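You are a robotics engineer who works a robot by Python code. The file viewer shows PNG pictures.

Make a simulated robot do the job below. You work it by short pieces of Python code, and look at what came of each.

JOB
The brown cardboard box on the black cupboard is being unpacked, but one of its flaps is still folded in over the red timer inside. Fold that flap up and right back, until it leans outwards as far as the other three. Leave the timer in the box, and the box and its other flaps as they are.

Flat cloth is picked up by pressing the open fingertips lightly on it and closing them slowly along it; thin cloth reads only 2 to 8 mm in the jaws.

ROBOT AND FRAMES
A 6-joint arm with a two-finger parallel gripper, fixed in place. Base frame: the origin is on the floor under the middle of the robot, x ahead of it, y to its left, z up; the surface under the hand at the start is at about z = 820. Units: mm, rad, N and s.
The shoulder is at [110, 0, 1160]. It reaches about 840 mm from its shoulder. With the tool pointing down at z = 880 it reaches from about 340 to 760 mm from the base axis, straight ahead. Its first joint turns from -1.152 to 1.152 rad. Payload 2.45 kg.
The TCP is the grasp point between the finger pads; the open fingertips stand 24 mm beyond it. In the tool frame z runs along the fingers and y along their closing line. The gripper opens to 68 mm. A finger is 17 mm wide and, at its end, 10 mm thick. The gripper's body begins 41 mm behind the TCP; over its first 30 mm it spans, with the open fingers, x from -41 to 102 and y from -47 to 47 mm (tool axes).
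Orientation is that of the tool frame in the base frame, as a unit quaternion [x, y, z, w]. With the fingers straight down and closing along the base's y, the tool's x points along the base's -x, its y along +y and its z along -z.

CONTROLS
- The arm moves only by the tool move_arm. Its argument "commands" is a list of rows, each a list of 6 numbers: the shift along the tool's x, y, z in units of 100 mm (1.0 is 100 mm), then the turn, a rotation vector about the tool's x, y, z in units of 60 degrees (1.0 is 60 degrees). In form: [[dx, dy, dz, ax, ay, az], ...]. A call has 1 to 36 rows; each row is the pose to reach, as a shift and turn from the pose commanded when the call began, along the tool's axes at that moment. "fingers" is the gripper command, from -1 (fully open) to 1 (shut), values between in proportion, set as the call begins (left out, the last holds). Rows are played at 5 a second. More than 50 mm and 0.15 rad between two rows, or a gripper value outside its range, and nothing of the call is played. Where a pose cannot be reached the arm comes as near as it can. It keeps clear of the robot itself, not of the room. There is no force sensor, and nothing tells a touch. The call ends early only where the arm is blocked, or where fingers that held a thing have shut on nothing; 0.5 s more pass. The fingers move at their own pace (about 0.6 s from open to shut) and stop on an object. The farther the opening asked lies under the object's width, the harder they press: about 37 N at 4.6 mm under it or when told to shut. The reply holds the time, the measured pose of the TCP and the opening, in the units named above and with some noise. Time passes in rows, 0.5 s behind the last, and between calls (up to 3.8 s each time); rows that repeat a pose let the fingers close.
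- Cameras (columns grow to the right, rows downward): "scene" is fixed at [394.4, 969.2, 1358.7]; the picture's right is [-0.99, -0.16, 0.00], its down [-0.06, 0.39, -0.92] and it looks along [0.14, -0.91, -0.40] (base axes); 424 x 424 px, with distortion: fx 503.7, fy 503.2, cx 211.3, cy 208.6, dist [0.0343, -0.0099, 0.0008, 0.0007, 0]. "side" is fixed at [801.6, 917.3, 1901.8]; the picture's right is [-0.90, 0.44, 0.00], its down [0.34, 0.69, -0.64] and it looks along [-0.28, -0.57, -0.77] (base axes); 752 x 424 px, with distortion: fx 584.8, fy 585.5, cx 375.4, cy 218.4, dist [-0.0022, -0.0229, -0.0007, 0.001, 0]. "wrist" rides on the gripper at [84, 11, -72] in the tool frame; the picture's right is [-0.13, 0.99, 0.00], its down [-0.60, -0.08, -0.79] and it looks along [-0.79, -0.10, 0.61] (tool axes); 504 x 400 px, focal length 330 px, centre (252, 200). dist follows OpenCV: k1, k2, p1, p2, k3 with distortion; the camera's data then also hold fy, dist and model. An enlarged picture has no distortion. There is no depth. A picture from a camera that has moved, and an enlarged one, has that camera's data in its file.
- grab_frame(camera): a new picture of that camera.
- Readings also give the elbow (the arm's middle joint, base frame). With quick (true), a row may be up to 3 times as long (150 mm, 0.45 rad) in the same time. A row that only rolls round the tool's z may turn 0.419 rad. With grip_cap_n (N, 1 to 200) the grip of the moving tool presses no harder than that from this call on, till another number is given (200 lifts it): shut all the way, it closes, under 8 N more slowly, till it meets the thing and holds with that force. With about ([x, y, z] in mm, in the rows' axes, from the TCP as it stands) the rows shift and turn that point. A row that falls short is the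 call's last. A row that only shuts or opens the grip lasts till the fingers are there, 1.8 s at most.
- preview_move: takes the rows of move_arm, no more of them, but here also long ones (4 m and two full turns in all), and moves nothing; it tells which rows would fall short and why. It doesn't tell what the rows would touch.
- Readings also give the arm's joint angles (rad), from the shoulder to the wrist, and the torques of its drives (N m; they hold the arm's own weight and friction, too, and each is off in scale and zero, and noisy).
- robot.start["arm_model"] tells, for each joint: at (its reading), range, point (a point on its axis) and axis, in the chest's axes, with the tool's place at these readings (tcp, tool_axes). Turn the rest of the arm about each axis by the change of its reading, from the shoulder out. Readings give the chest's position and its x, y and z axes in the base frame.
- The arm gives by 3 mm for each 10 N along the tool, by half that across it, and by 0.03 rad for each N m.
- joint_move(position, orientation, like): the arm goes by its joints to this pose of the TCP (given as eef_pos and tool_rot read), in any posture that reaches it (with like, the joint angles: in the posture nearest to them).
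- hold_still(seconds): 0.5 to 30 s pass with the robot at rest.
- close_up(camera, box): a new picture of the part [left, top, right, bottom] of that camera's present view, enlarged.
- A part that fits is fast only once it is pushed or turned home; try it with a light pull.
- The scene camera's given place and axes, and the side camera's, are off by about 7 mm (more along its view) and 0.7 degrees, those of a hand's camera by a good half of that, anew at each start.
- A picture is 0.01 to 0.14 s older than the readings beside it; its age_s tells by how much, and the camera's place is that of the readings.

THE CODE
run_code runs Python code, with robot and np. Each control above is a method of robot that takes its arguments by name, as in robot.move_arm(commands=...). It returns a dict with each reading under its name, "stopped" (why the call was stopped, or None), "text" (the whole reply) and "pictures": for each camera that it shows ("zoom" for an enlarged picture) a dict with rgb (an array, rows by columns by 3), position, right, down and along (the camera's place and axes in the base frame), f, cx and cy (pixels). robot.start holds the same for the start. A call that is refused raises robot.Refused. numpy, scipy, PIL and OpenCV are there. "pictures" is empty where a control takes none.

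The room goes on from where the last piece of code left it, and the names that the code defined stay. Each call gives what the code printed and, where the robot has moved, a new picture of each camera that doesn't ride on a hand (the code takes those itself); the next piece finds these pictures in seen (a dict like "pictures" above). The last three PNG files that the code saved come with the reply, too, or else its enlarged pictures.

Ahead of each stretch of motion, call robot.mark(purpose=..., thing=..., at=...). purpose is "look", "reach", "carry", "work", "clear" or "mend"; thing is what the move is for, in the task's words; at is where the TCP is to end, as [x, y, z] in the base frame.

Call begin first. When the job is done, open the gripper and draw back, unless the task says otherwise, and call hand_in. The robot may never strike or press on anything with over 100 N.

Request:
begin()

```text
The code runs in /workdir/runs/start0.
time_s: 0.0
eef_pos: [312.1, 303.7, 1195.1]
tool_rot: [0.0, 1.0, 0.0, 0.0]
grip_width: 68.0
joint angles: [-0.983, 0.026, 0.0, 1.937, 0.0, 1.18, 0.983]
joint torques: [-0.36, -4.86, -0.59, -3.78, 0.08, 0.04, -0.03]
elbow: [130.5, 33.1, 1479.3]
chest position: [110.6, 0.1, 1159.7]
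chest axes: [[1.0, 0.0, 0.0], [0.0, 1.0, 0.0], [0.0, 0.0, 1.0]]
at 0 s; pictures: scene, side
```

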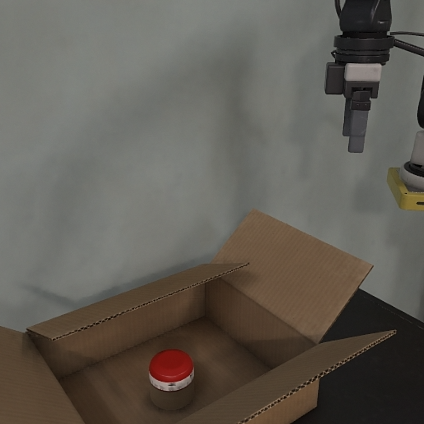

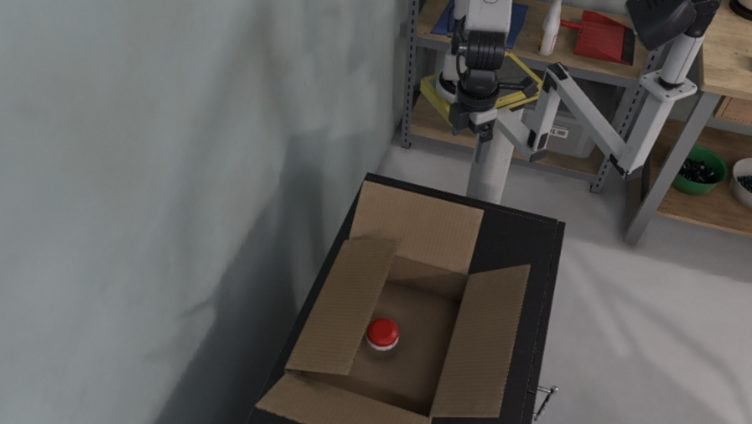

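```python
import numpy as np, cv2
from PIL import Image
s=robot.start
for k,v in s.items():
    if k!='pictures': print(k, v)
for k,p in s['pictures'].items():
    print(k,{a:(b if a!='rgb' else b.shape) for a,b in p.items()})
w=robot.grab_frame(camera='wrist')
print(w['text'])
p=w['pictures']['wrist']; print({a:(b if a!='rgb' else b.shape) for a,b in p.items()})
Image.fromarray(p['rgb']).save('w0.png')
Image.fromarray(s['pictures']['scene']['rgb']).resize((1272,1272),Image.LANCZOS).save('scene0.png')
Image.fromarray(s['pictures']['side']['rgb']).resize((1504,848),Image.LANCZOS).save('side0.png')
```

```text
stopped None
text time_s: 0.0
eef_pos: [312.1, 303.7, 1195.1]
tool_rot: [0.0, 1.0, 0.0, 0.0]
grip_width: 68.0
joint angles: [-0.983, 0.026, 0.0, 1.937, 0.0, 1.18, 0.983]
joint torques: [-0.36, -4.86, -0.59, -3.78, 0.08, 0.04, -0.03]
elbow: [130.5, 33.1, 1479.3]
chest position: [110.6, 0.1, 1159.7]
chest axes: [[1.0, 0.0, 0.0], [0.0, 1.0, 0.0], [0.0, 0.0, 1.0]]
time_s 0.0
eef_pos [312.1, 303.7, 1195.1]
tool_rot [0.0, 1.0, 0.0, 0.0]
grip_width 68.0
joint angles [-0.983, 0.026, 0.0, 1.937, 0.0, 1.18, 0.983]
joint torques [-0.36, -4.86, -0.59, -3.78, 0.08, 0.04, -0.03]
elbow [130.5, 33.1, 1479.3]
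chest position [110.6, 0.1, 1159.7]
chest axes [[1.0, 0.0, 0.0], [0.0, 1.0, 0.0], [0.0, 0.0, 1.0]]
arm_model {'at': [-0.98245, 0.02583, 0.0, 1.93644, -0.00017, 1.17932, 0.98245], 'range': [[-1.11701, 1.11701], [-0.31416, 2.70526], [0.0, 0.0], [0.03491, 2.56563], [-2.86234, 2.86234], [-2.00713, 2.00713], [-3.00197, 3.00197]], 'point': [[0.0, 0.0, -118.0], [0.0, 0.0, 0.0], [1.4, 2.0, 95.0], [20.4, 30.6, 316.0], [82.8, 124.2, 300.5], [202.6, 303.6, 211.5], [202.6, 303.6, 145.5]], 'axis': [[0.0, 0.0, -1.0], [-0.8319, 0.5549, 0.0], [0.0, 0.0, 0.0], [-0.8319, 0.5549, 0.0], [0.5129, 0.7689, -0.3816], [-0.8319, 0.5549, -0.0001], [0.0, -0.0001, -1.0]], 'slides': [False, False, False, False, False, False, False], 'tcp': [202.6, 303.6, 34.5], 'tool_axes': [[-1.0, 0.0, 0.0], [0.0, 1.0, -0.0001], [0.0, -0.0001, -1.0]]}
scene {'position': array([ 394.4,  969.2, 1358.7]), 'right': array([-0.9878, -0.1557,  0.    ]), 'down': array([-0.0619,  0.3929, -0.9175]), 'along': array([ 0.1429, -0.9063, -0.3978]), 'f': 503.7, 'cx': 211.3, 'cy': 208.6, 'fy': 503.2, 'dist': array([ 0.0343, -0.0099,  0.0008,  0.0007,  0.    ]), 'model': 'radial', 'age_s': 0.034, 'rgb': (424, 424, 3)}
wrist {'position': array([ 228.7,  314.5, 1267.4]), 'right': array([1.299e-01, 9.915e-01, 8.000e-04]), 'down': array([ 0.6032, -0.0796,  0.7936]), 'along': array([ 0.787 , -0.1026, -0.6085]), 'f': 329.7, 'cx': 252.0, 'cy': 200.0, 'age_s': 0.023, 'rgb': (400, 504, 3)}
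side {'position': array([ 801.6,  917.3, 1901.8]), 'right': array([-0.8966,  0.4428,  0.    ]), 'down': array([ 0.3415,  0.6914, -0.6367]), 'along': array([-0.282 , -0.5709, -0.7711]), 'f': 584.8, 'cx': 375.4, 'cy': 218.4, 'fy': 585.5, 'dist': array([-0.0022, -0.0229, -0.0007,  0.001 ,  0.    ]), 'model': 'radial', 'age_s': 0.024, 'rgb': (424, 752, 3)}
taken
{'position': array([ 228.7,  314.5, 1267.4]), 'right': array([1.299e-01, 9.915e-01, 8.000e-04]), 'down': array([ 0.6032, -0.0796,  0.7936]), 'along': array([ 0.787 , -0.1026, -0.6085]), 'f': 329.7, 'cx': 252.0, 'cy': 200.0, 'age_s': 0.023, 'rgb': (400, 504, 3)}
at 0 s; pictures: w0.png, scene0.png, side0.png
```

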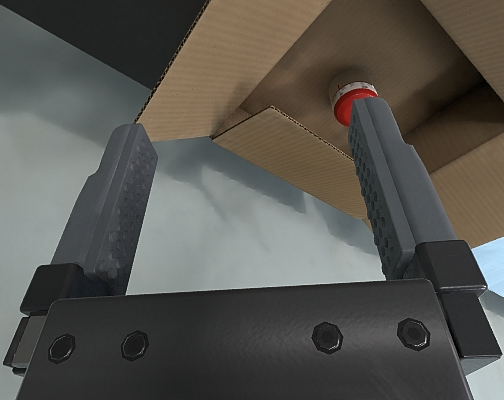

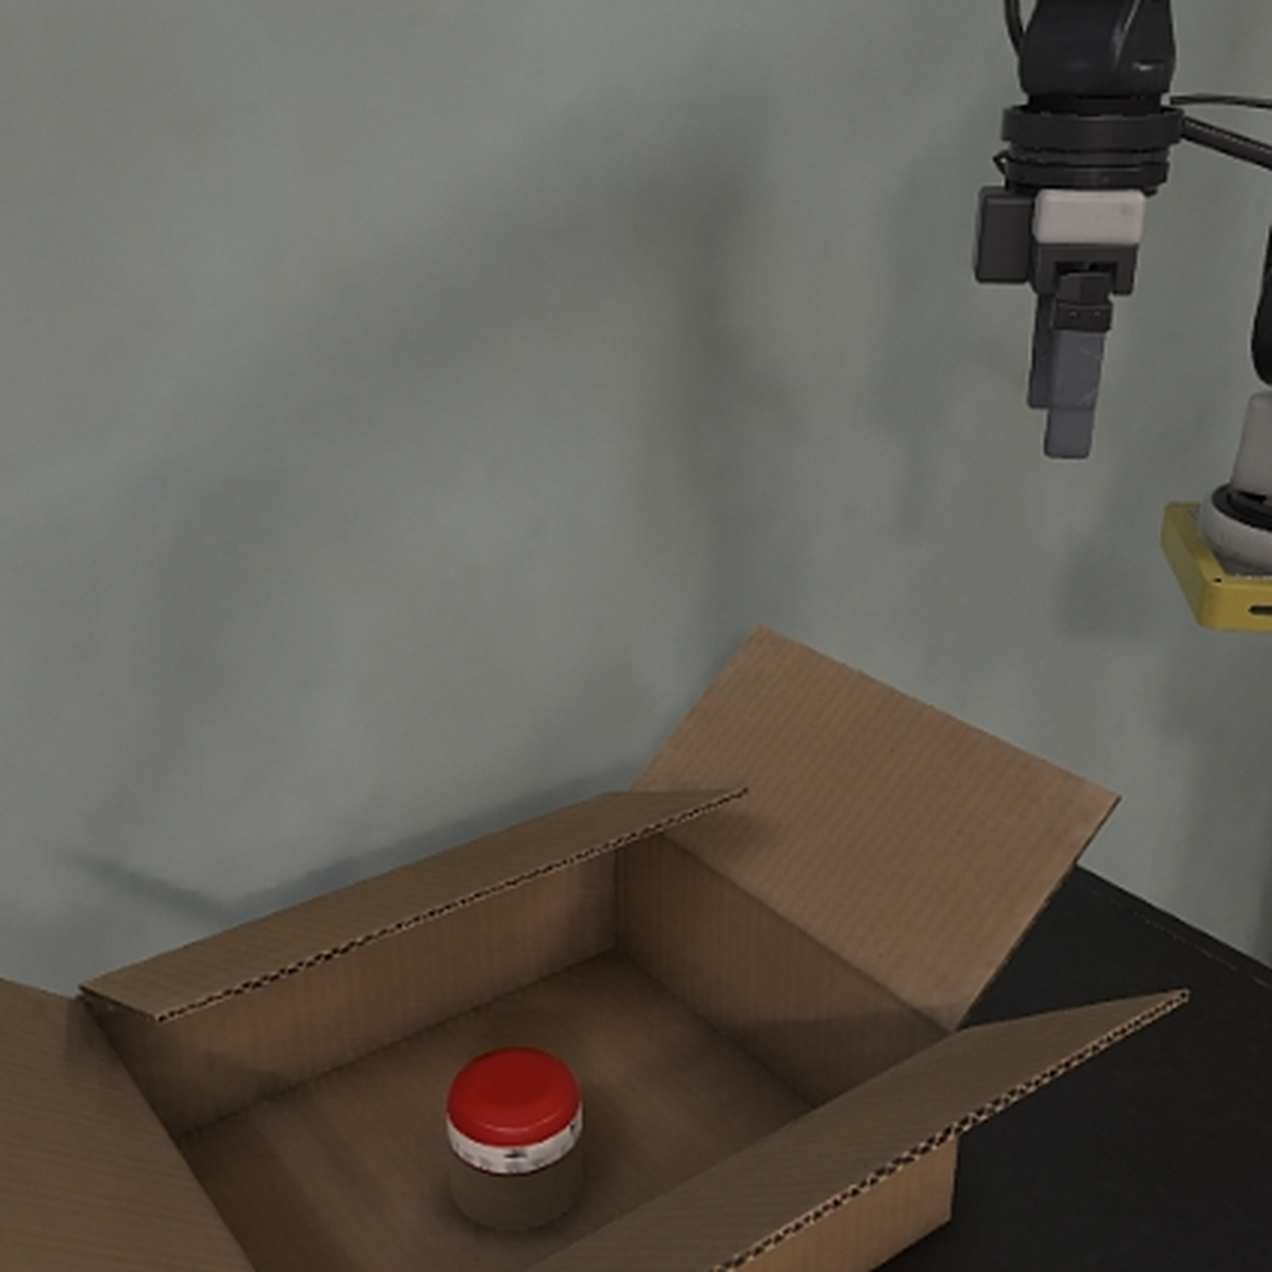

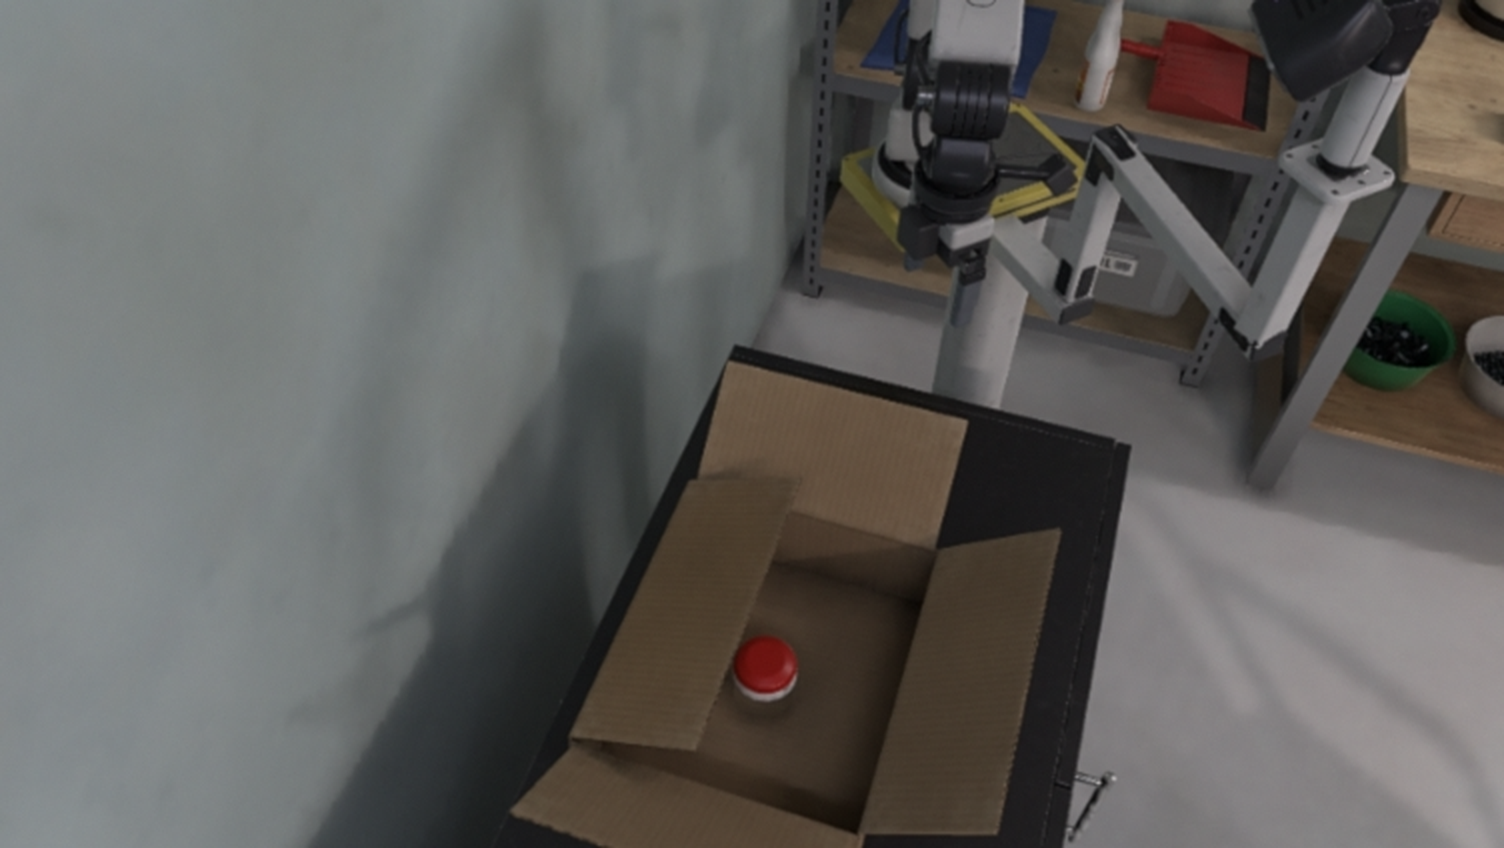

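```python
Z={}
def cu(name,cam,box):
    r=robot.close_up(camera=cam,box=box)
    p=r['pictures']['zoom']; Z[name]=p
    Image.fromarray(p['rgb']).save(name+'.png')
    print(name,{a:(b if a!='rgb' else b.shape) for a,b in p.items()})
cu('sA','side',[330,160,570,320])
cu('sB','side',[240,300,520,424])
cu('cA','scene',[180,190,410,420])
```

```text
sA {'position': array([ 801.6,  917.3, 1901.8]), 'right': array([-0.8966,  0.4428,  0.    ]), 'down': array([ 0.3415,  0.6914, -0.6367]), 'along': array([-0.282 , -0.5709, -0.7711]), 'f': 1538.3, 'cx': 179.7, 'cy': 153.4, 'age_s': 0.024, 'rgb': (421, 752, 3)}
sB {'position': array([ 801.6,  917.3, 1901.8]), 'right': array([-0.8966,  0.4428,  0.    ]), 'down': array([ 0.3415,  0.6914, -0.6367]), 'along': array([-0.282 , -0.5709, -0.7711]), 'f': 1568.4, 'cx': 363.9, 'cy': -173.2, 'age_s': 0.024, 'rgb': (421, 752, 3)}
cA {'position': array([ 394.4,  969.2, 1358.7]), 'right': array([-0.9878, -0.1557,  0.    ]), 'down': array([-0.0619,  0.3929, -0.9175]), 'along': array([ 0.1429, -0.9063, -0.3978]), 'f': 933.4, 'cx': 57.8, 'cy': 34.4, 'age_s': 0.034, 'rgb': (424, 424, 3)}
at 0 s; pictures: sA.png, sB.png, cA.png
```

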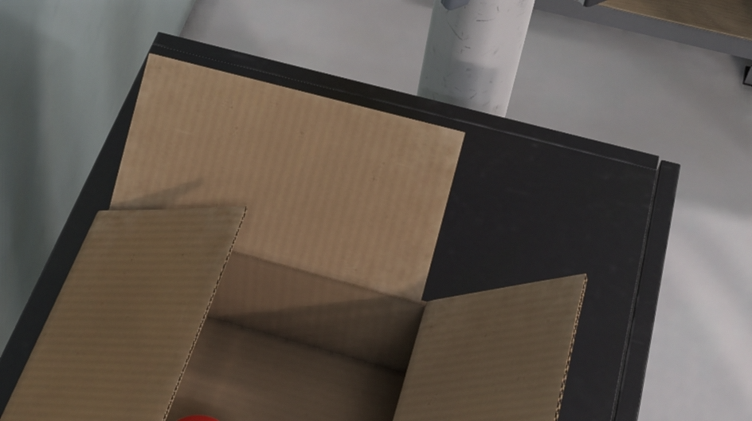

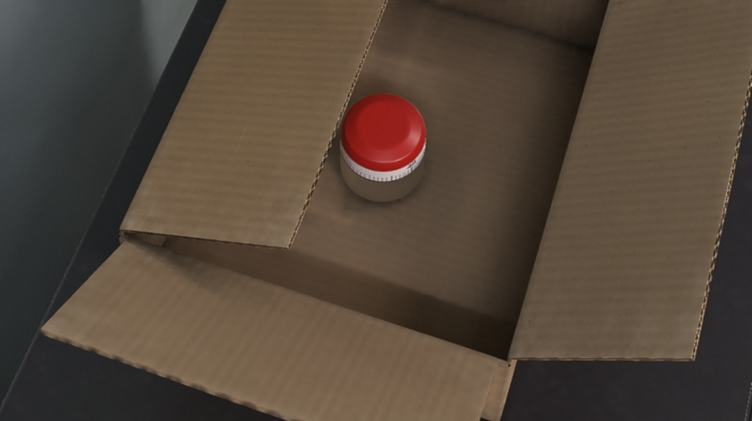

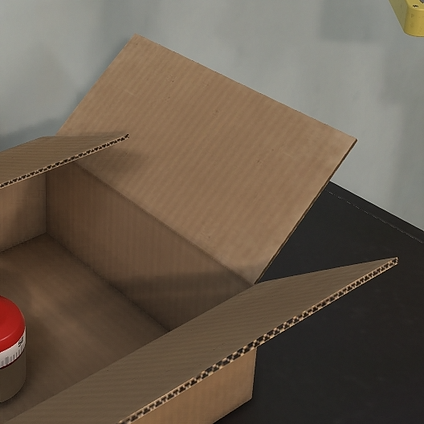

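```python
cu('cB','scene',[0,280,140,420])
P=s['pictures']
def ray(p,u,v):
    fy=p.get('fy',p['f'])
    if 'dist' in p:
        K=np.array([[p['f'],0,p['cx']],[0,fy,p['cy']],[0,0,1]])
        x,y=cv2.undistortPoints(np.array([[[u,v]]],float),K,np.array(p['dist']))[0,0]
    else: x,y=(u-p['cx'])/p['f'],(v-p['cy'])/fy
    d=np.array(p['right'])*x+np.array(p['down'])*y+np.array(p['along'])
    return np.array(p['position'],float),d/np.linalg.norm(d)
def tri(*rs):
    A=np.zeros((3,3));b=np.zeros(3)
    for o,d in rs:
        M=np.eye(3)-np.outer(d,d);A+=M;b+=M@o
    X=np.linalg.solve(A,b)
    return X,[round(float(np.linalg.norm(np.cross(X-o,d))),1) for o,d in rs]
def proj(p,X):
    X=np.atleast_2d(X)-np.array(p['position'])
    c=np.stack([X@np.array(p['right']),X@np.array(p['down']),X@np.array(p['along'])],1)
    fy=p.get('fy',p['f'])
    K=np.array([[p['f'],0,p['cx']],[0,fy,p['cy']],[0,0,1]])
    return cv2.projectPoints(c,np.zeros(3),np.zeros(3),K,np.array(p.get('dist',np.zeros(5)),float))[0][:,0]
sc=lambda u,v: ray(P['scene'],(u+.5)/3-.5,(v+.5)/3-.5)
pts={
'F_tipA':(ray(Z['sA'],246,207),ray(Z['cA'],129,135),ray(P['wrist'],272,106)),
'F_tipB':(ray(Z['sB'],289,247),sc(158,1018)),
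'F_hA':(ray(Z['sA'],98,211),sc(612,792)),
'F_hB':(ray(Z['sB'],121,230),sc(80,989)),
'R_tip1':(ray(Z['sA'],150,54),ray(Z['cA'],136,34)),
'R_tip2':(ray(Z['sA'],464,132),ray(Z['cA'],356,139),ray(P['wrist'],135,122)),
'N_tipA':(ray(Z['sA'],586,274),ray(Z['cA'],397,259)),
'N_hA':(ray(Z['sA'],425,302),ray(Z['cA'],256,283)),
'timer':(ray(Z['sB'],383,127),sc(514,1083)),
}
for k,v in pts.items():
    X,e=tri(*v[:2]); print(k,X.round(1),e, (tri(*v) if len(v)>2 else ''))
```

```text
cB {'position': array([ 394.4,  969.2, 1358.7]), 'right': array([-0.9878, -0.1557,  0.    ]), 'down': array([-0.0619,  0.3929, -0.9175]), 'along': array([ 0.1429, -0.9063, -0.3978]), 'f': 1533.9, 'cx': 639.8, 'cy': -216.1, 'age_s': 0.034, 'rgb': (424, 424, 3)}
F_tipA [441.7 303.3 980.1] [1.2, 1.2] (array([441.94083072, 306.52133277, 982.3642734 ]), [2.0, 1.5, 1.3])
F_tipB [656.3 517.9 979.3] [1.0, 1.0] 
F_hA [527.5 215.7 921.9] [1.1, 1.1] 
F_hB [743.  431.4 919.4] [0.7, 0.7] 
R_tip1 [ 448.4  149.3 1004. ] [0.5, 0.5] 
R_tip2 [ 269.8  332.  1008.2] [1.2, 1.2] (array([ 297.85462951,  309.5877798 , 1058.82890484]), [48.2, 61.2, 105.5])
N_tipA [ 266.2  483.  1011.3] [1.5, 1.5] 
N_hA [339.8 407.5 925.1] [1.9, 1.9] 
timer [539.7 420.1 879.8] [1.8, 1.8]
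at 0 s; pictures: cB.png
```

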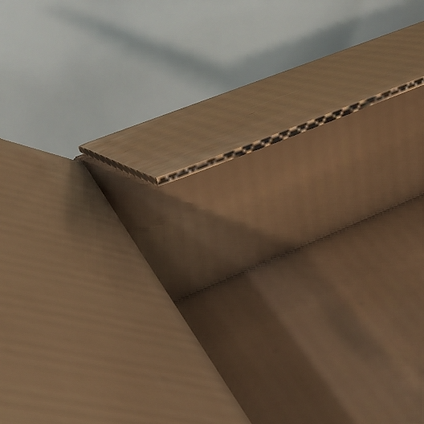

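```python
def onz(r,z):
    o,d=r; return o+d*(z-o[2])/d[2]
HA=np.array([527.5,215.7,920.]);HB=np.array([743,431.4,920.])
u=(HB-HA)/np.linalg.norm(HB-HA); n=np.array([-u[1],u[0],0]); ez=np.array([0,0,1.])
def loc(X): X=np.array(X)-HA; return np.array([X@u,X@n,X[2]+920]).round(1)
sd=lambda u_,v: ray(P['side'],(u_+.5)/2-.5,(v+.5)/2-.5)
print('cup corner',loc(onz(ray(Z['sA'],158,32),820)),loc(onz(ray(Z['sA'],679,164),820)),loc(onz(ray(Z['sB'],198,0),820)),loc(onz(ray(Z['sB'],0,395),820)))
print('wall floor',loc(onz(ray(Z['sA'],181,35),0)),loc(onz(ray(Z['sA'],198,0),0)),loc(onz(sd(790,270),0)))
for k,v in pts.items(): print(k,loc(tri(*v[:2])[0]))
print('box bottom',tri(ray(Z['cA'],253,398),ray(Z['cA'],253,398)) if 0 else loc(onz(ray(Z['cA'],253,398),820)))
print('shoulder',loc([110,0,1160]),'tcp',loc(s['eef_pos']))
cu('sC','side',[300,0,600,200])
cu('cC','scene',[280,0,424,180])
cu('sD','side',[420,30,580,160])
```

```text
cup corner [-294.9  -53.5  820. ] [-289.4  448.7  820. ] [ 61.8 -54.1 820. ] [404.8 -59.  820. ]
wall floor [-1047.4  -283.3     0. ] [-1137.1  -282.3     0. ] [-1317.8  -279.6     0. ]
F_tipA [  1.3 122.6 980.1]
F_tipB [304.8 122.5 979.3]
F_hA [ -0.   -0.  921.9]
F_hB [304.9   0.  919.4]
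R_tip1 [-102.8    9.  1004. ]
R_tip2 [ -99.8  264.5 1008.2]
N_tipA [   4.4  373.8 1011.3]
N_hA [  3.  268.4 925.1]
timer [153.2 135.8 879.8]
box bottom [ -1.8 274.8 820. ]
shoulder [-447.7  142.9 1160. ] tcp [ -90.   214.6 1195.1]
sC {'position': array([ 801.6,  917.3, 1901.8]), 'right': array([-0.8966,  0.4428,  0.    ]), 'down': array([ 0.3415,  0.6914, -0.6367]), 'along': array([-0.282 , -0.5709, -0.7711]), 'f': 1230.0, 'cx': 219.0, 'cy': 459.0, 'age_s': 0.024, 'rgb': (421, 752, 3)}
cC {'position': array([ 394.4,  969.2, 1358.7]), 'right': array([-0.9878, -0.1557,  0.    ]), 'down': array([-0.0619,  0.3929, -0.9175]), 'along': array([ 0.1429, -0.9063, -0.3978]), 'f': 1191.9, 'cx': -88.6, 'cy': 491.4, 'age_s': 0.034, 'rgb': (424, 424, 3)}
sD {'position': array([ 801.6,  917.3, 1901.8]), 'right': array([-0.8966,  0.4428,  0.    ]), 'down': array([ 0.3415,  0.6914, -0.6367]), 'along': array([-0.282 , -0.5709, -0.7711]), 'f': 1893.8, 'cx': -27.5, 'cy': 609.2, 'age_s': 0.024, 'rgb': (421, 752, 3)}
at 0 s; pictures: sC.png, cC.png, sD.png
```

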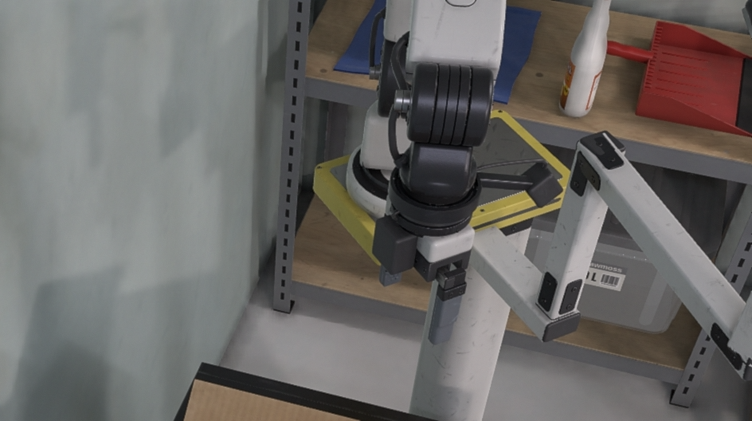

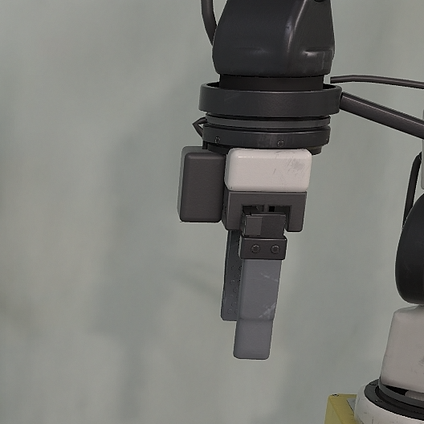

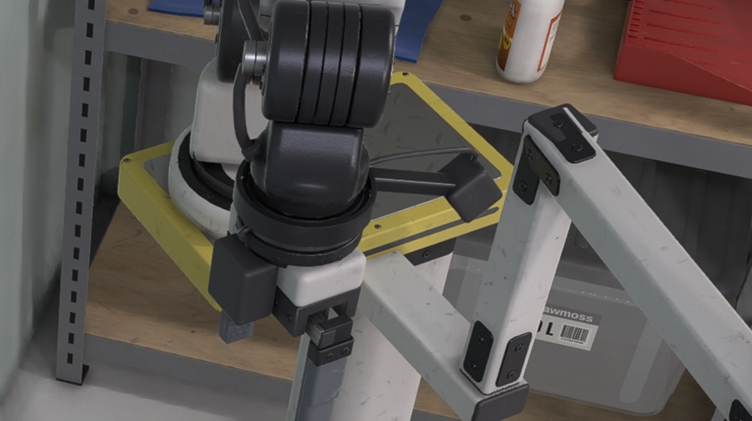

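```python
from scipy.spatial.transform import Rotation as Rot, Slerp
def W(a,b,z): return HA+a*u+b*n+(z-920)*ez
def Rtool(phi):
    ph=np.radians(phi); z=-np.sin(ph)*n-np.cos(ph)*ez; x=-u; return np.stack([x,np.cross(z,x),z],1)
cmd={'p':np.array([312.6,303.6,1194.6]),'R':Rot.from_quat([0,1,0,0]).as_matrix()}
def rows_of(poses):
    out=[]
    for p,R in poses:
        d=cmd['R'].T@(p-cmd['p'])/100; r=Rot.from_matrix(cmd['R'].T@R).as_rotvec()/np.radians(60)
        out.append([float(x) for x in (*d,*r)])
    return out
def steps(poses):
    pp=[(cmd['p'],cmd['R'])]+list(poses)
    return [(round(float(np.linalg.norm(b[0]-a[0])),1),round(float(Rot.from_matrix(a[1].T@b[1]).magnitude()),3)) for a,b in zip(pp,pp[1:])]
def go(poses,**k):
    r=robot.move_arm(commands=rows_of(poses),**k)
    print(r['text'])
    if r['stopped'] is None: cmd['p'],cmd['R']=poses[-1][0].copy(),poses[-1][1].copy()
    print('loc',loc(r['eef_pos']),'cmd',loc(poses[-1][0]))
    return r
PHI=42; R1=Rtool(PHI); A0=150
c1=np.array([0,-10,24.])
edge=W(A0,123,977)
ins=edge+R1@np.array([0,13,30.])-R1@c1
pre=ins-R1[:,2]*60
print(loc(ins),loc(pre))
def bez(Ps,t):
    Ps=[np.array(p,float) for p in Ps]
    while len(Ps)>1: Ps=[(1-t)*a+t*b for a,b in zip(Ps,Ps[1:])]
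    return Ps[0]
sl=Slerp([0,1],Rot.from_matrix([cmd['R'],R1]))
N=13; ease=lambda t: t*t*(3-2*t)
app=[(bez([cmd['p'],pre-R1[:,2]*90,pre],ease(i/N)),sl(ease(i/N)).as_matrix()) for i in range(1,N+1)]
print(steps(app)); print([loc(p) for p,_ in app])
def arc(th,r=112,R=R1,hb=0,hz=920):
    t=np.radians(th); return (W(A0,hb+r*np.cos(t),hz+r*np.sin(t))-R@c1,R)
full=app+[(ins,R1)]+[arc(t) for t in range(20,190,10)]
print(robot.preview_move(commands=rows_of(full))['text'])
```

```text
[150.  136.1 957.2] [ 150.   176.2 1001.7]
[(9.1, 0.018), (24.6, 0.05), (35.4, 0.076), (41.3, 0.096), (42.7, 0.111), (40.5, 0.119), (35.7, 0.122), (29.7, 0.119), (23.6, 0.111), (18.1, 0.096), (13.2, 0.076), (8.5, 0.05), (3.0, 0.018)]
[array([ -81.7,  214.9, 1190.4]), array([ -60.1,  216.7, 1178.8]), array([ -29.3,  218.7, 1161.6]), array([   6.3,  220. , 1140.7]), array([  42.4,  219.9, 1117.9]), array([  75.5,  217.7, 1094.7]), array([ 103.1,  213.4, 1072.5]), array([ 123.9,  207. , 1052.3]), array([ 137.8,  199.2, 1035. ]), array([ 145.6,  191. , 1020.9]), array([ 149. ,  183.6, 1010.5]), array([ 149.9,  178.2, 1004. ]), array([ 150. ,  176.2, 1001.7])]
every row is in reach
at 0 s; pictures: scene, side
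```

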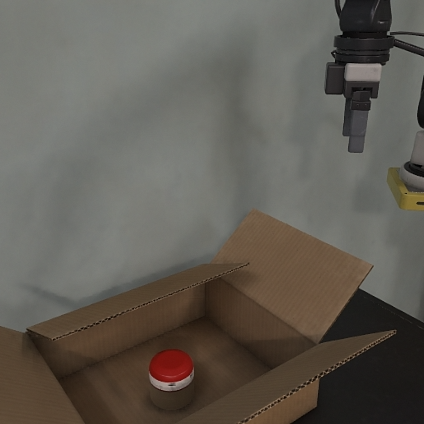

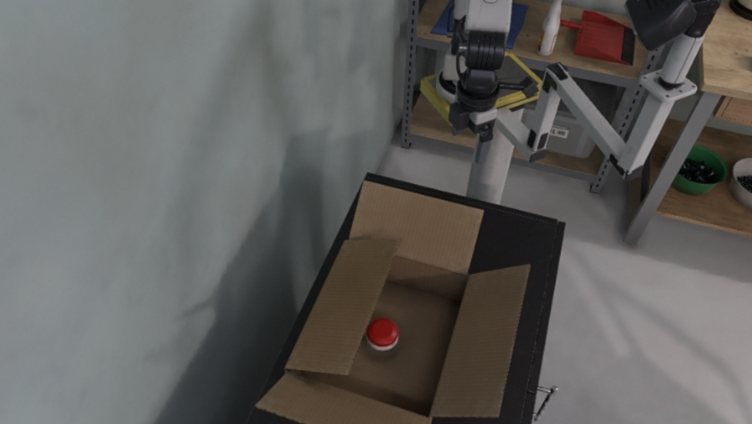

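```python
robot.mark(purpose='reach',thing='folded-in flap of the cardboard box',at=[float(x) for x in pre])
r=go(app,fingers=1)
w=robot.grab_frame(camera='wrist')['pictures']['wrist']; Z['w1']=w
Image.fromarray(w['rgb']).resize((1008,800),Image.LANCZOS).save('w1.png')
cu('s1','side',[300,220,520,344]); cu('c1','scene',[90,200,270,380])
```

```text
time_s: 3.1
eef_pos: [509.7, 445.6, 1000.9]
tool_rot: [-0.357, 0.863, -0.331, 0.138]
grip_width: 0.0
joint angles: [-1.035, 1.138, 0.0, 0.918, -0.726, 1.37, 0.508]
joint torques: [-0.17, -11.0, -0.66, -3.38, -0.25, 0.23, -0.04]
elbow: [261.3, 257.0, 1267.4]
joints allow a turn about the tool's z of: [2.443, -3.491]
chest position: [110.6, 0.1, 1159.7]
chest axes: [[1.0, 0.0, 0.0], [0.0, 1.0, 0.0], [0.0, 0.0, 1.0]]
loc [ 150.1  175.1 1000.9] cmd [ 150.   176.2 1001.7]
s1 {'position': array([ 801.6,  917.3, 1901.8]), 'right': array([-0.8966,  0.4428,  0.    ]), 'down': array([ 0.3415,  0.6914, -0.6367]), 'along': array([-0.282 , -0.5709, -0.7711]), 'f': 1983.4, 'cx': 258.7, 'cy': -5.5, 'age_s': 0.029, 'rgb': (421, 752, 3)}
c1 {'position': array([ 394.4,  969.2, 1358.7]), 'right': array([-0.9878, -0.1557,  0.    ]), 'down': array([-0.0619,  0.3929, -0.9175]), 'along': array([ 0.1429, -0.9063, -0.3978]), 'f': 1188.1, 'cx': 285.5, 'cy': 20.7, 'age_s': 0.039, 'rgb': (424, 424, 3)}
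at 3 s; pictures: scene, side, w1.png, s1.png, c1.png
```

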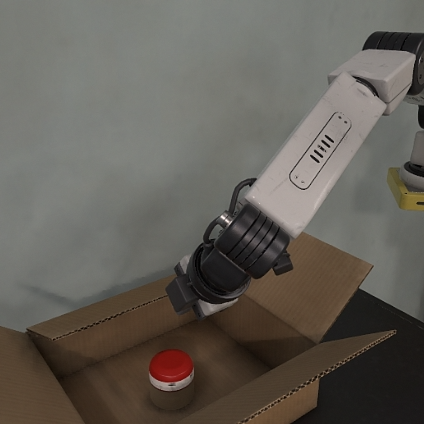

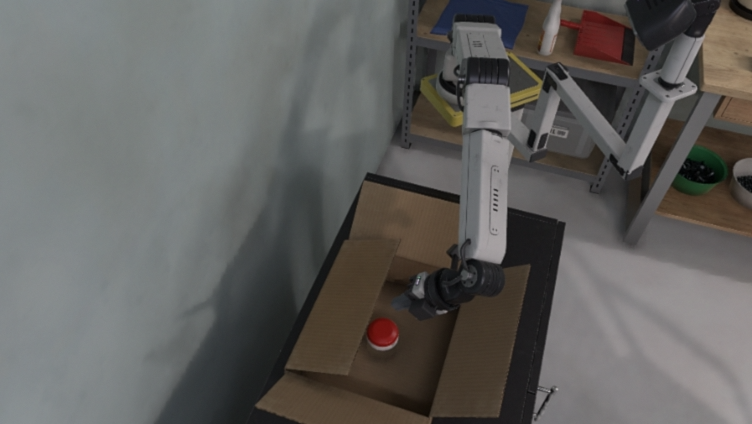

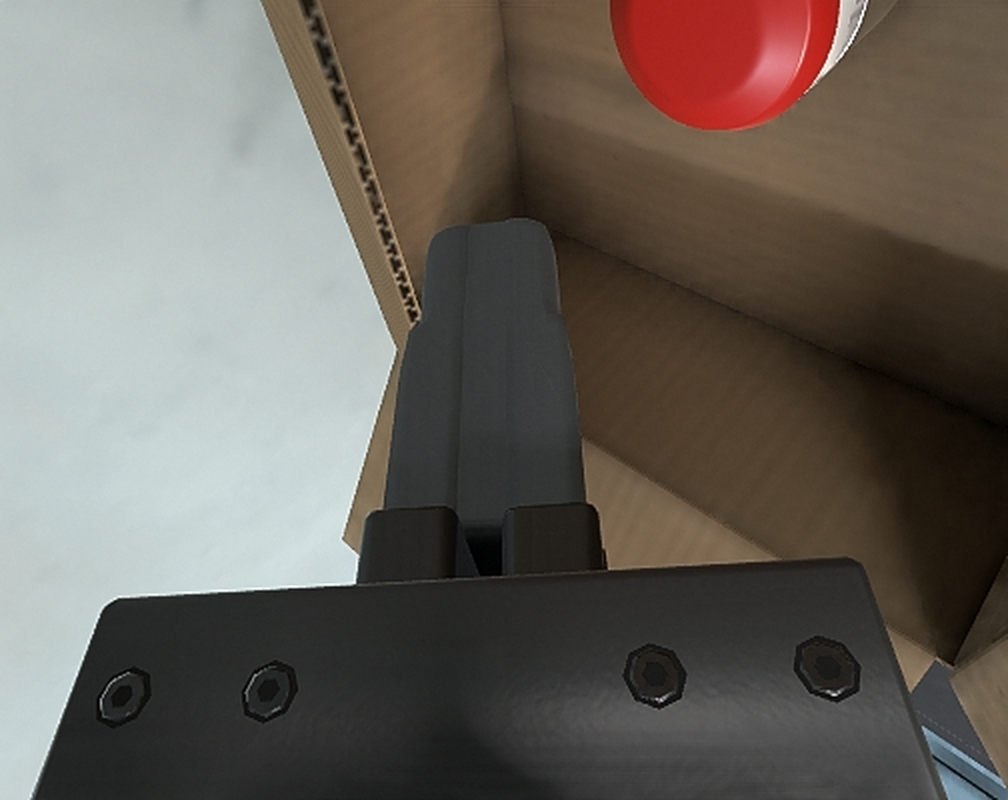

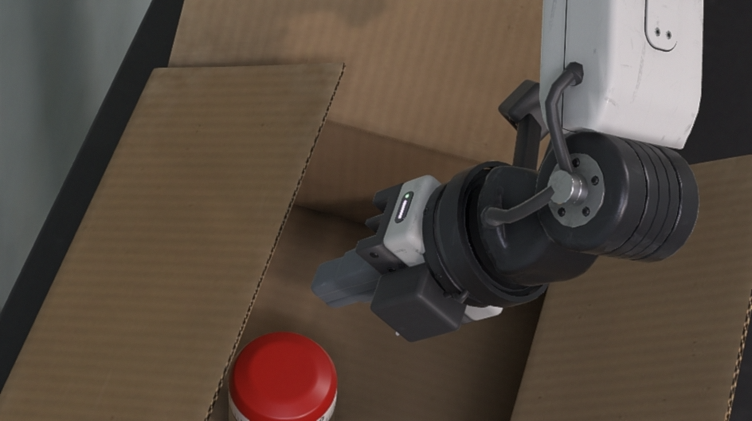

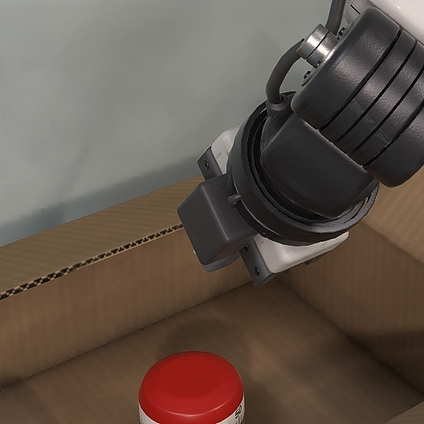

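```python
def overlay(p,r,th,name,k=2):
    im=np.array(Image.fromarray(p['rgb']).resize((p['rgb'].shape[1]*k,p['rgb'].shape[0]*k),Image.LANCZOS))
    def ln(A,B,c):
        X=np.linspace(A,B,30); X=X[(X-p['position'])@p['along']>15]
        if len(X)<2: return
        q=(proj(p,X)+.5)*k-.5
        cv2.polylines(im,[np.clip(q,-1e4,1e4).round().astype(np.int32)],False,c,1,cv2.LINE_AA)
    for t_ in np.atleast_1d(th):
        t=np.radians(t_); b,z=136*np.cos(t),920+136*np.sin(t)
        C=[W(0,0,920),W(305,0,920),W(305,b,z),W(0,b,z)]
        for i in range(4): ln(C[i],C[(i+1)%4],(0,255,0))
    R=Rot.from_quat(r['tool_rot']).as_matrix(); e=np.array(r['eef_pos'])
    T=[e+R@np.array(v) for v in [(8.5,10,24),(8.5,-10,24),(-8.5,-10,24),(-8.5,10,24)]]
    for i in range(4): ln(T[i],T[(i+1)%4],(255,255,0))
    Image.fromarray(im).save(name)
overlay(Z['w1'],r,26,'o1.png'); overlay(Z['s1'],r,26,'o2.png')
```

```text
at 3 s; pictures: o1.png, o2.png
```

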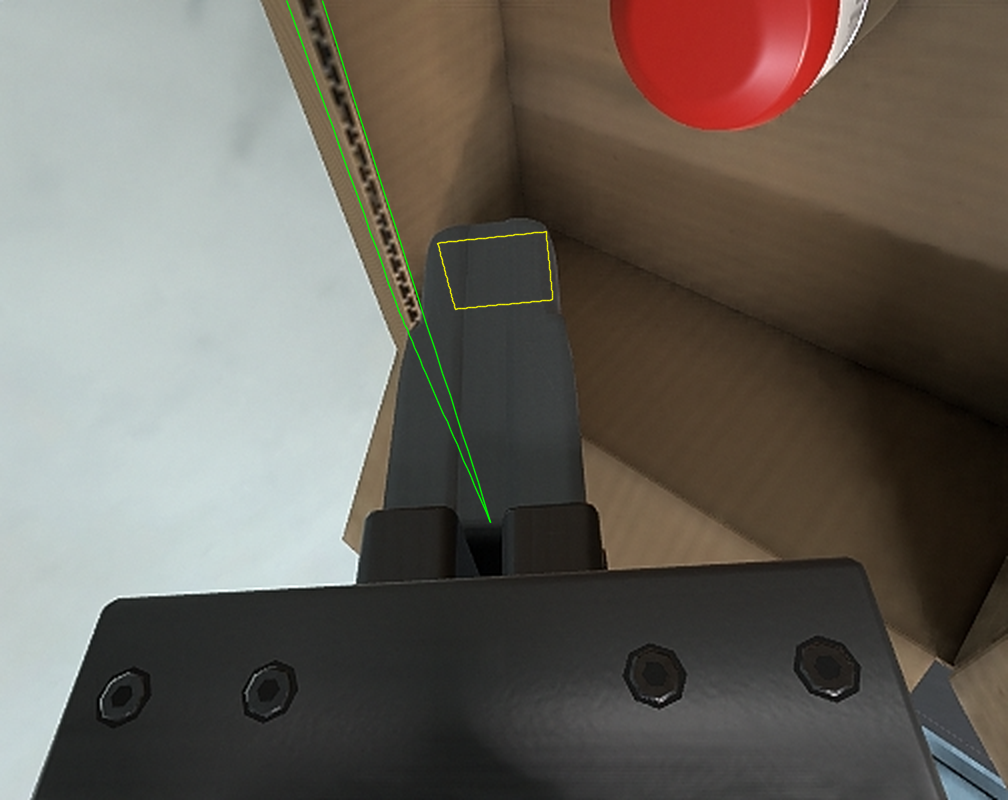

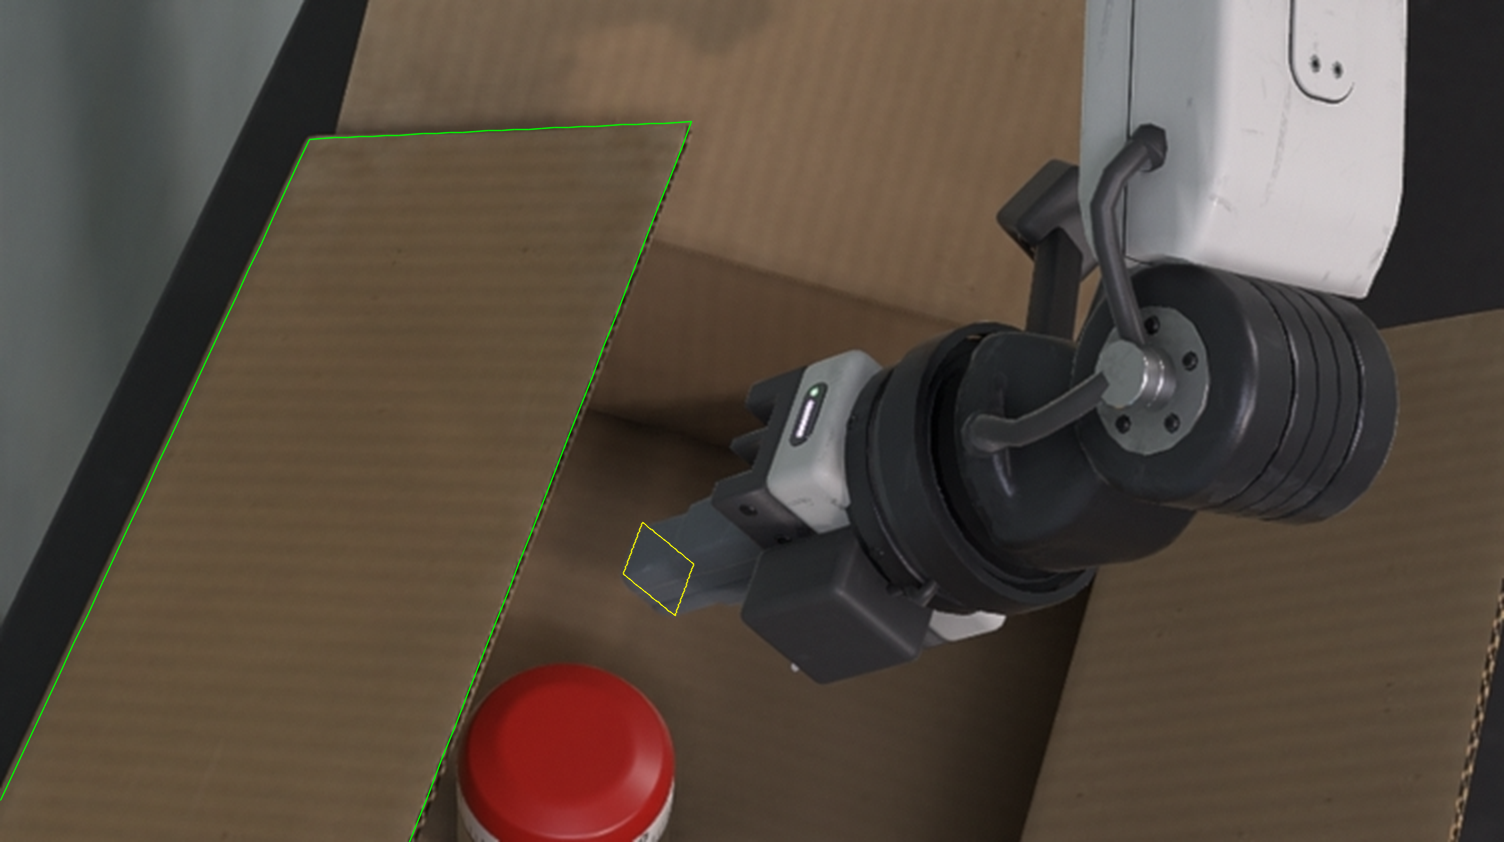

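```python
robot.mark(purpose='reach',thing='folded-in flap of the cardboard box',at=[float(x) for x in ins])
r=go([(pre+(ins-pre)*t,R1) for t in (0.2,0.55,0.85,1.0)])
ARC=lambda th,r=114: arc(th,r,R1,2,918)
if r['stopped'] is None:
    ths=[19,25,32,40,49,58,67,76,85,94,102,108]
    sw=[ARC(t) for t in ths]
    print(steps(sw))
    robot.mark(purpose='work',thing='folded-in flap of the cardboard box',at=[float(x) for x in sw[-1][0]])
    r=go(sw)
Z['w2']=robot.grab_frame(camera='wrist')['pictures']['wrist']
cu('s2','side',[200,170,580,424]); cu('c2','scene',[0,150,274,424])
overlay(Z['w2'],r,108,'o1.png'); overlay(Z['s2'],r,108,'o2.png'); overlay(Z['c2'],r,108,'o3.png')
```

```text
time_s: 4.3
eef_pos: [537.7, 418.7, 957.7]
tool_rot: [-0.356, 0.862, -0.332, 0.138]
grip_width: 0.0
joint angles: [-0.97, 1.19, 0.0, 0.956, -0.763, 1.265, 0.529]
joint torques: [-0.68, -10.55, -0.56, -3.59, -0.26, 0.28, 0.01]
elbow: [282.4, 251.5, 1249.9]
joints allow a turn about the tool's z of: [2.443, -3.491]
chest position: [110.6, 0.1, 1159.7]
chest axes: [[1.0, 0.0, 0.0], [0.0, 1.0, 0.0], [0.0, 0.0, 1.0]]
loc [150.8 136.3 957.7] cmd [150.  136.1 957.2]
[(9.5, 0.0), (11.9, 0.0), (13.9, 0.0), (15.9, 0.0), (17.9, 0.0), (17.9, 0.0), (17.9, 0.0), (17.9, 0.0), (17.9, 0.0), (17.9, 0.0), (15.9, 0.0), (11.9, 0.0)]
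time_s: 7.1
eef_pos: [641.0, 314.6, 1038.4]
tool_rot: [-0.356, 0.863, -0.331, 0.138]
grip_width: 0.0
joint angles: [-0.728, 1.005, 0.0, 1.056, -0.81, 1.176, 0.307]
joint torques: [-0.31, -10.55, -0.64, -3.8, -0.33, 0.14, -0.05]
elbow: [321.4, 187.2, 1304.5]
joints allow a turn about the tool's z of: [2.618, -3.316]
chest position: [110.6, 0.1, 1159.7]
chest axes: [[1.0, 0.0, 0.0], [0.0, 1.0, 0.0], [0.0, 0.0, 1.0]]
loc [ 150.2  -10.4 1038.4] cmd [ 150.    -9.7 1037.6]
s2 {'position': array([ 801.6,  917.3, 1901.8]), 'right': array([-0.8966,  0.4428,  0.    ]), 'down': array([ 0.3415,  0.6914, -0.6367]), 'along': array([-0.282 , -0.5709, -0.7711]), 'f': 967.2, 'cx': 352.1, 'cy': 79.9, 'age_s': 0.045, 'rgb': (421, 752, 3)}
c2 {'position': array([ 394.4,  969.2, 1358.7]), 'right': array([-0.9878, -0.1557,  0.    ]), 'down': array([-0.0619,  0.3929, -0.9175]), 'along': array([ 0.1429, -0.9063, -0.3978]), 'f': 782.9, 'cx': 326.6, 'cy': 91.1, 'age_s': 0.022, 'rgb': (424, 424, 3)}
at 7 s; pictures: scene, side, o1.png, o2.png, o3.png
```

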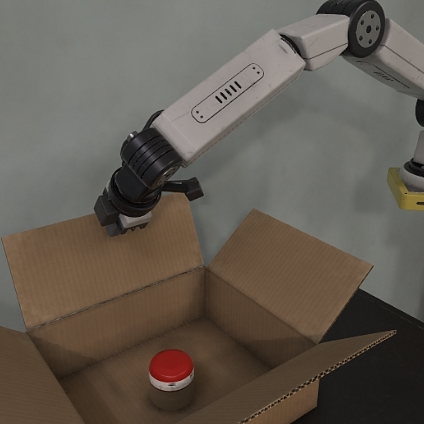

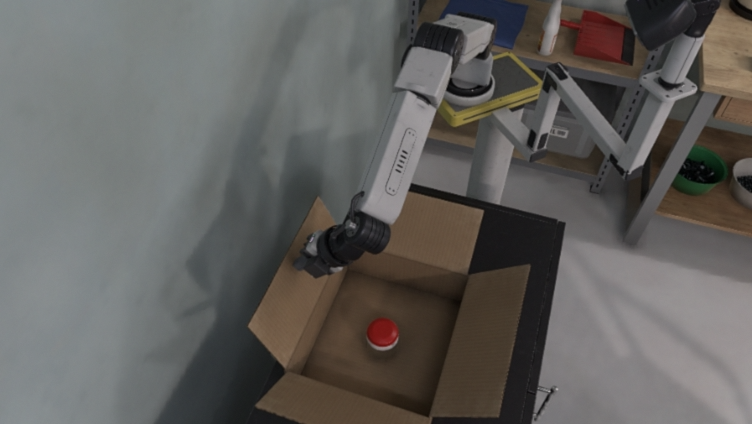

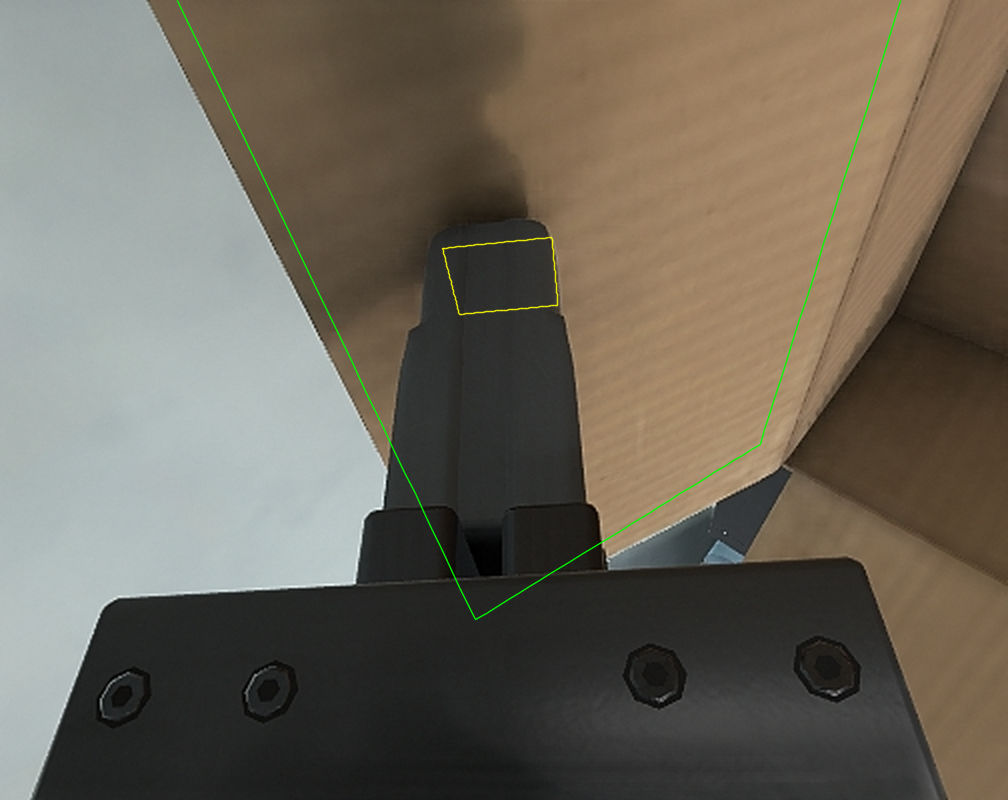

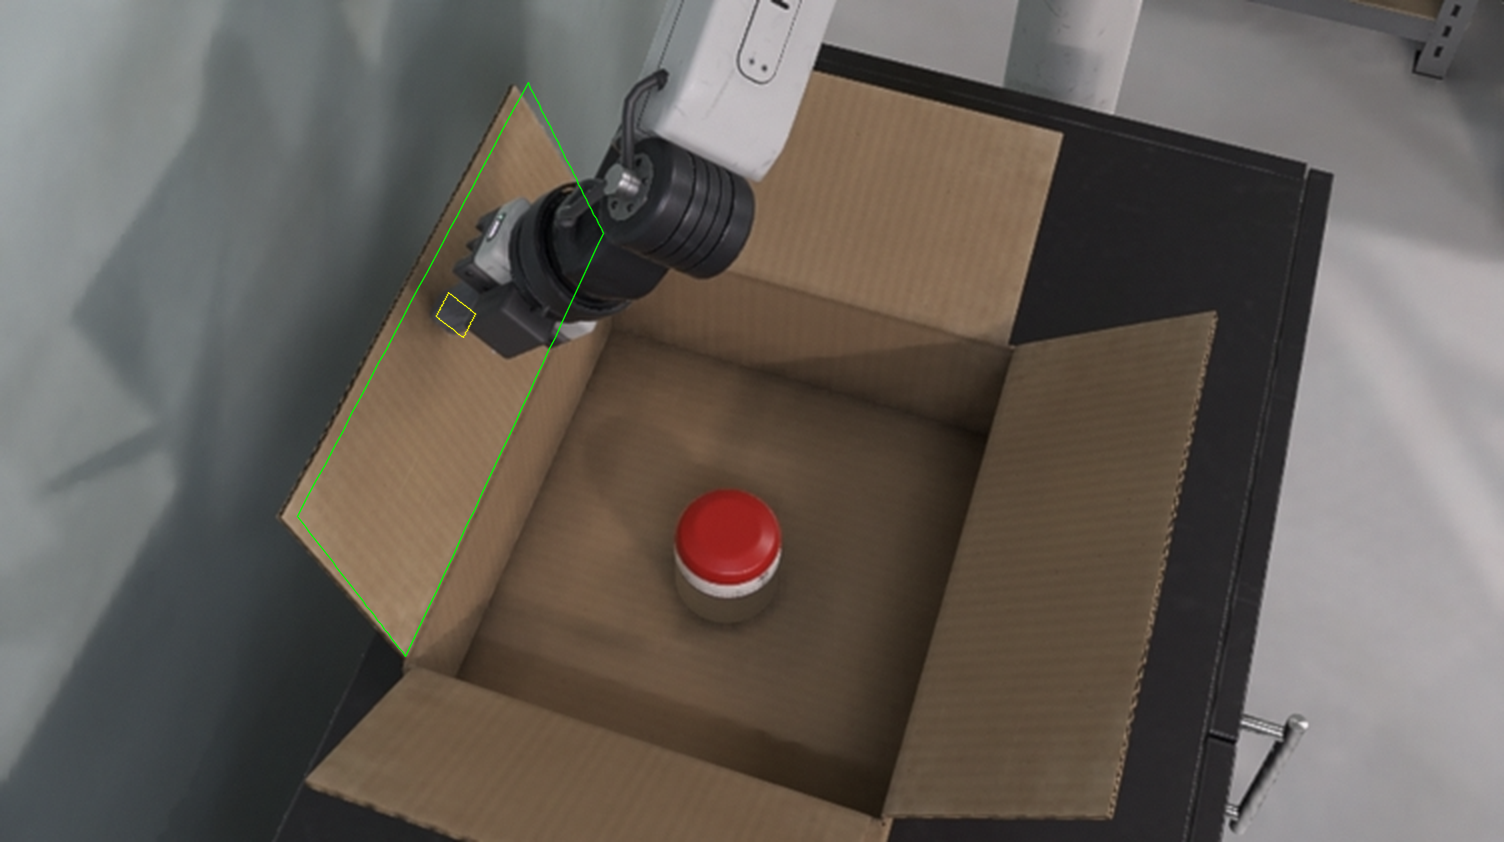

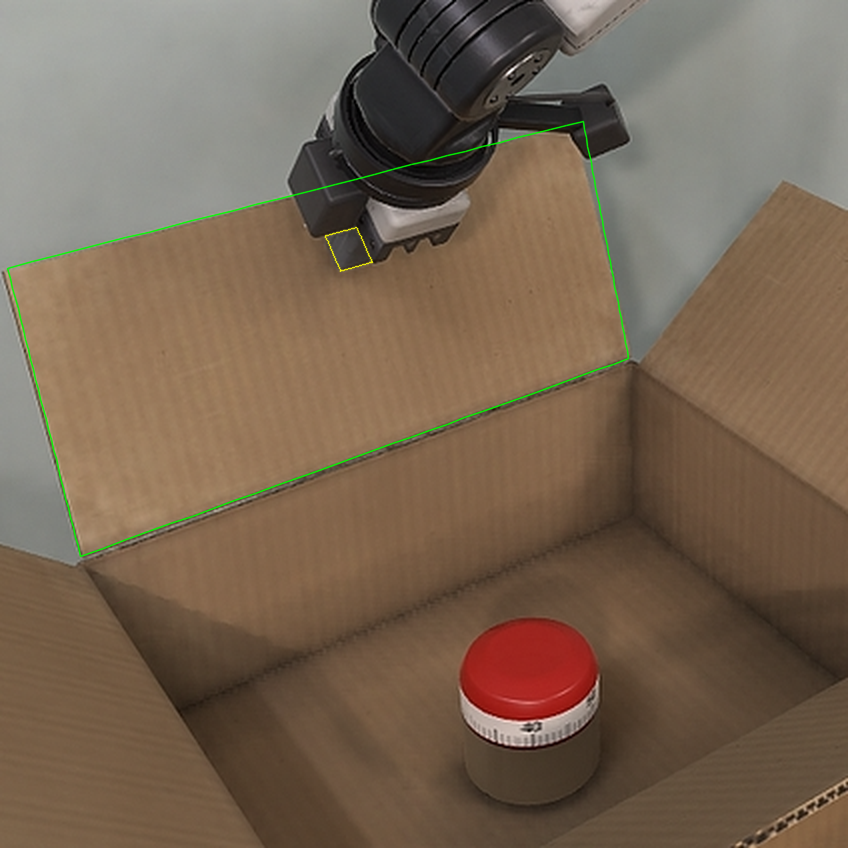

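```python
h=lambda nm,u_,v: ray(Z[nm],(u_+.5)/2-.5,(v+.5)/2-.5)
tB=loc(tri(h('s2',280,517),h('c2',4,272))[0]); hB=loc(tri(h('s2',406,659),h('c2',81,559))[0])
print(tB,hB,np.degrees(np.arctan2(tB[2]-hB[2],tB[1]-hB[1])),np.linalg.norm(tB-hB))
def onplane(r,nrm,d):
    o,dd=r; return o+dd*(d-(o-HA)@nrm)/(dd@nrm)
print('tipA',loc(onplane(h('s2',513,86),u,0)),'tipB',loc(onplane(h('s2',280,517),u,305)))
hL=loc(tri(h('s2',410,668),h('c2',82,568))[0]); print('far flap hinge',hL)
for b in (6,8,10): 
    t=loc(onplane(ray(Z['sB'],42,329),n,b)); print('far tip',t,180-np.degrees(np.arctan2(t[2]-hL[2],t[0]-hL[0])),np.hypot(t[2]-hL[2],t[0]-hL[0]))
print('N far', loc(onplane(ray(Z['sB'],694,359),u,305)),loc(onplane(ray(Z['sB'],510,358),u,305)))
```

```text
[ 304.9  -52.4 1042.7] [3.054e+02 6.000e-01 9.184e+02] 113.09280695774343 135.12860540980958
tipA [   0.   -51.8 1042.3] tipB [ 305.   -52.4 1042.5]
far flap hinge [307.2   3.6 915.3]
far tip [408.7   6.  998.1] 140.79368842472343 130.9888926588816
far tip [ 410.6    8.  1004.2] 139.31211459919354 136.36264151152258
far tip [ 412.5   10.  1010.3] 137.94372029818248 141.8206261444364
N far [ 305.   374.1 1002.7] [305.  269.9 916.5]
at 7 s; pictures: none, as the robot has not moved
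```

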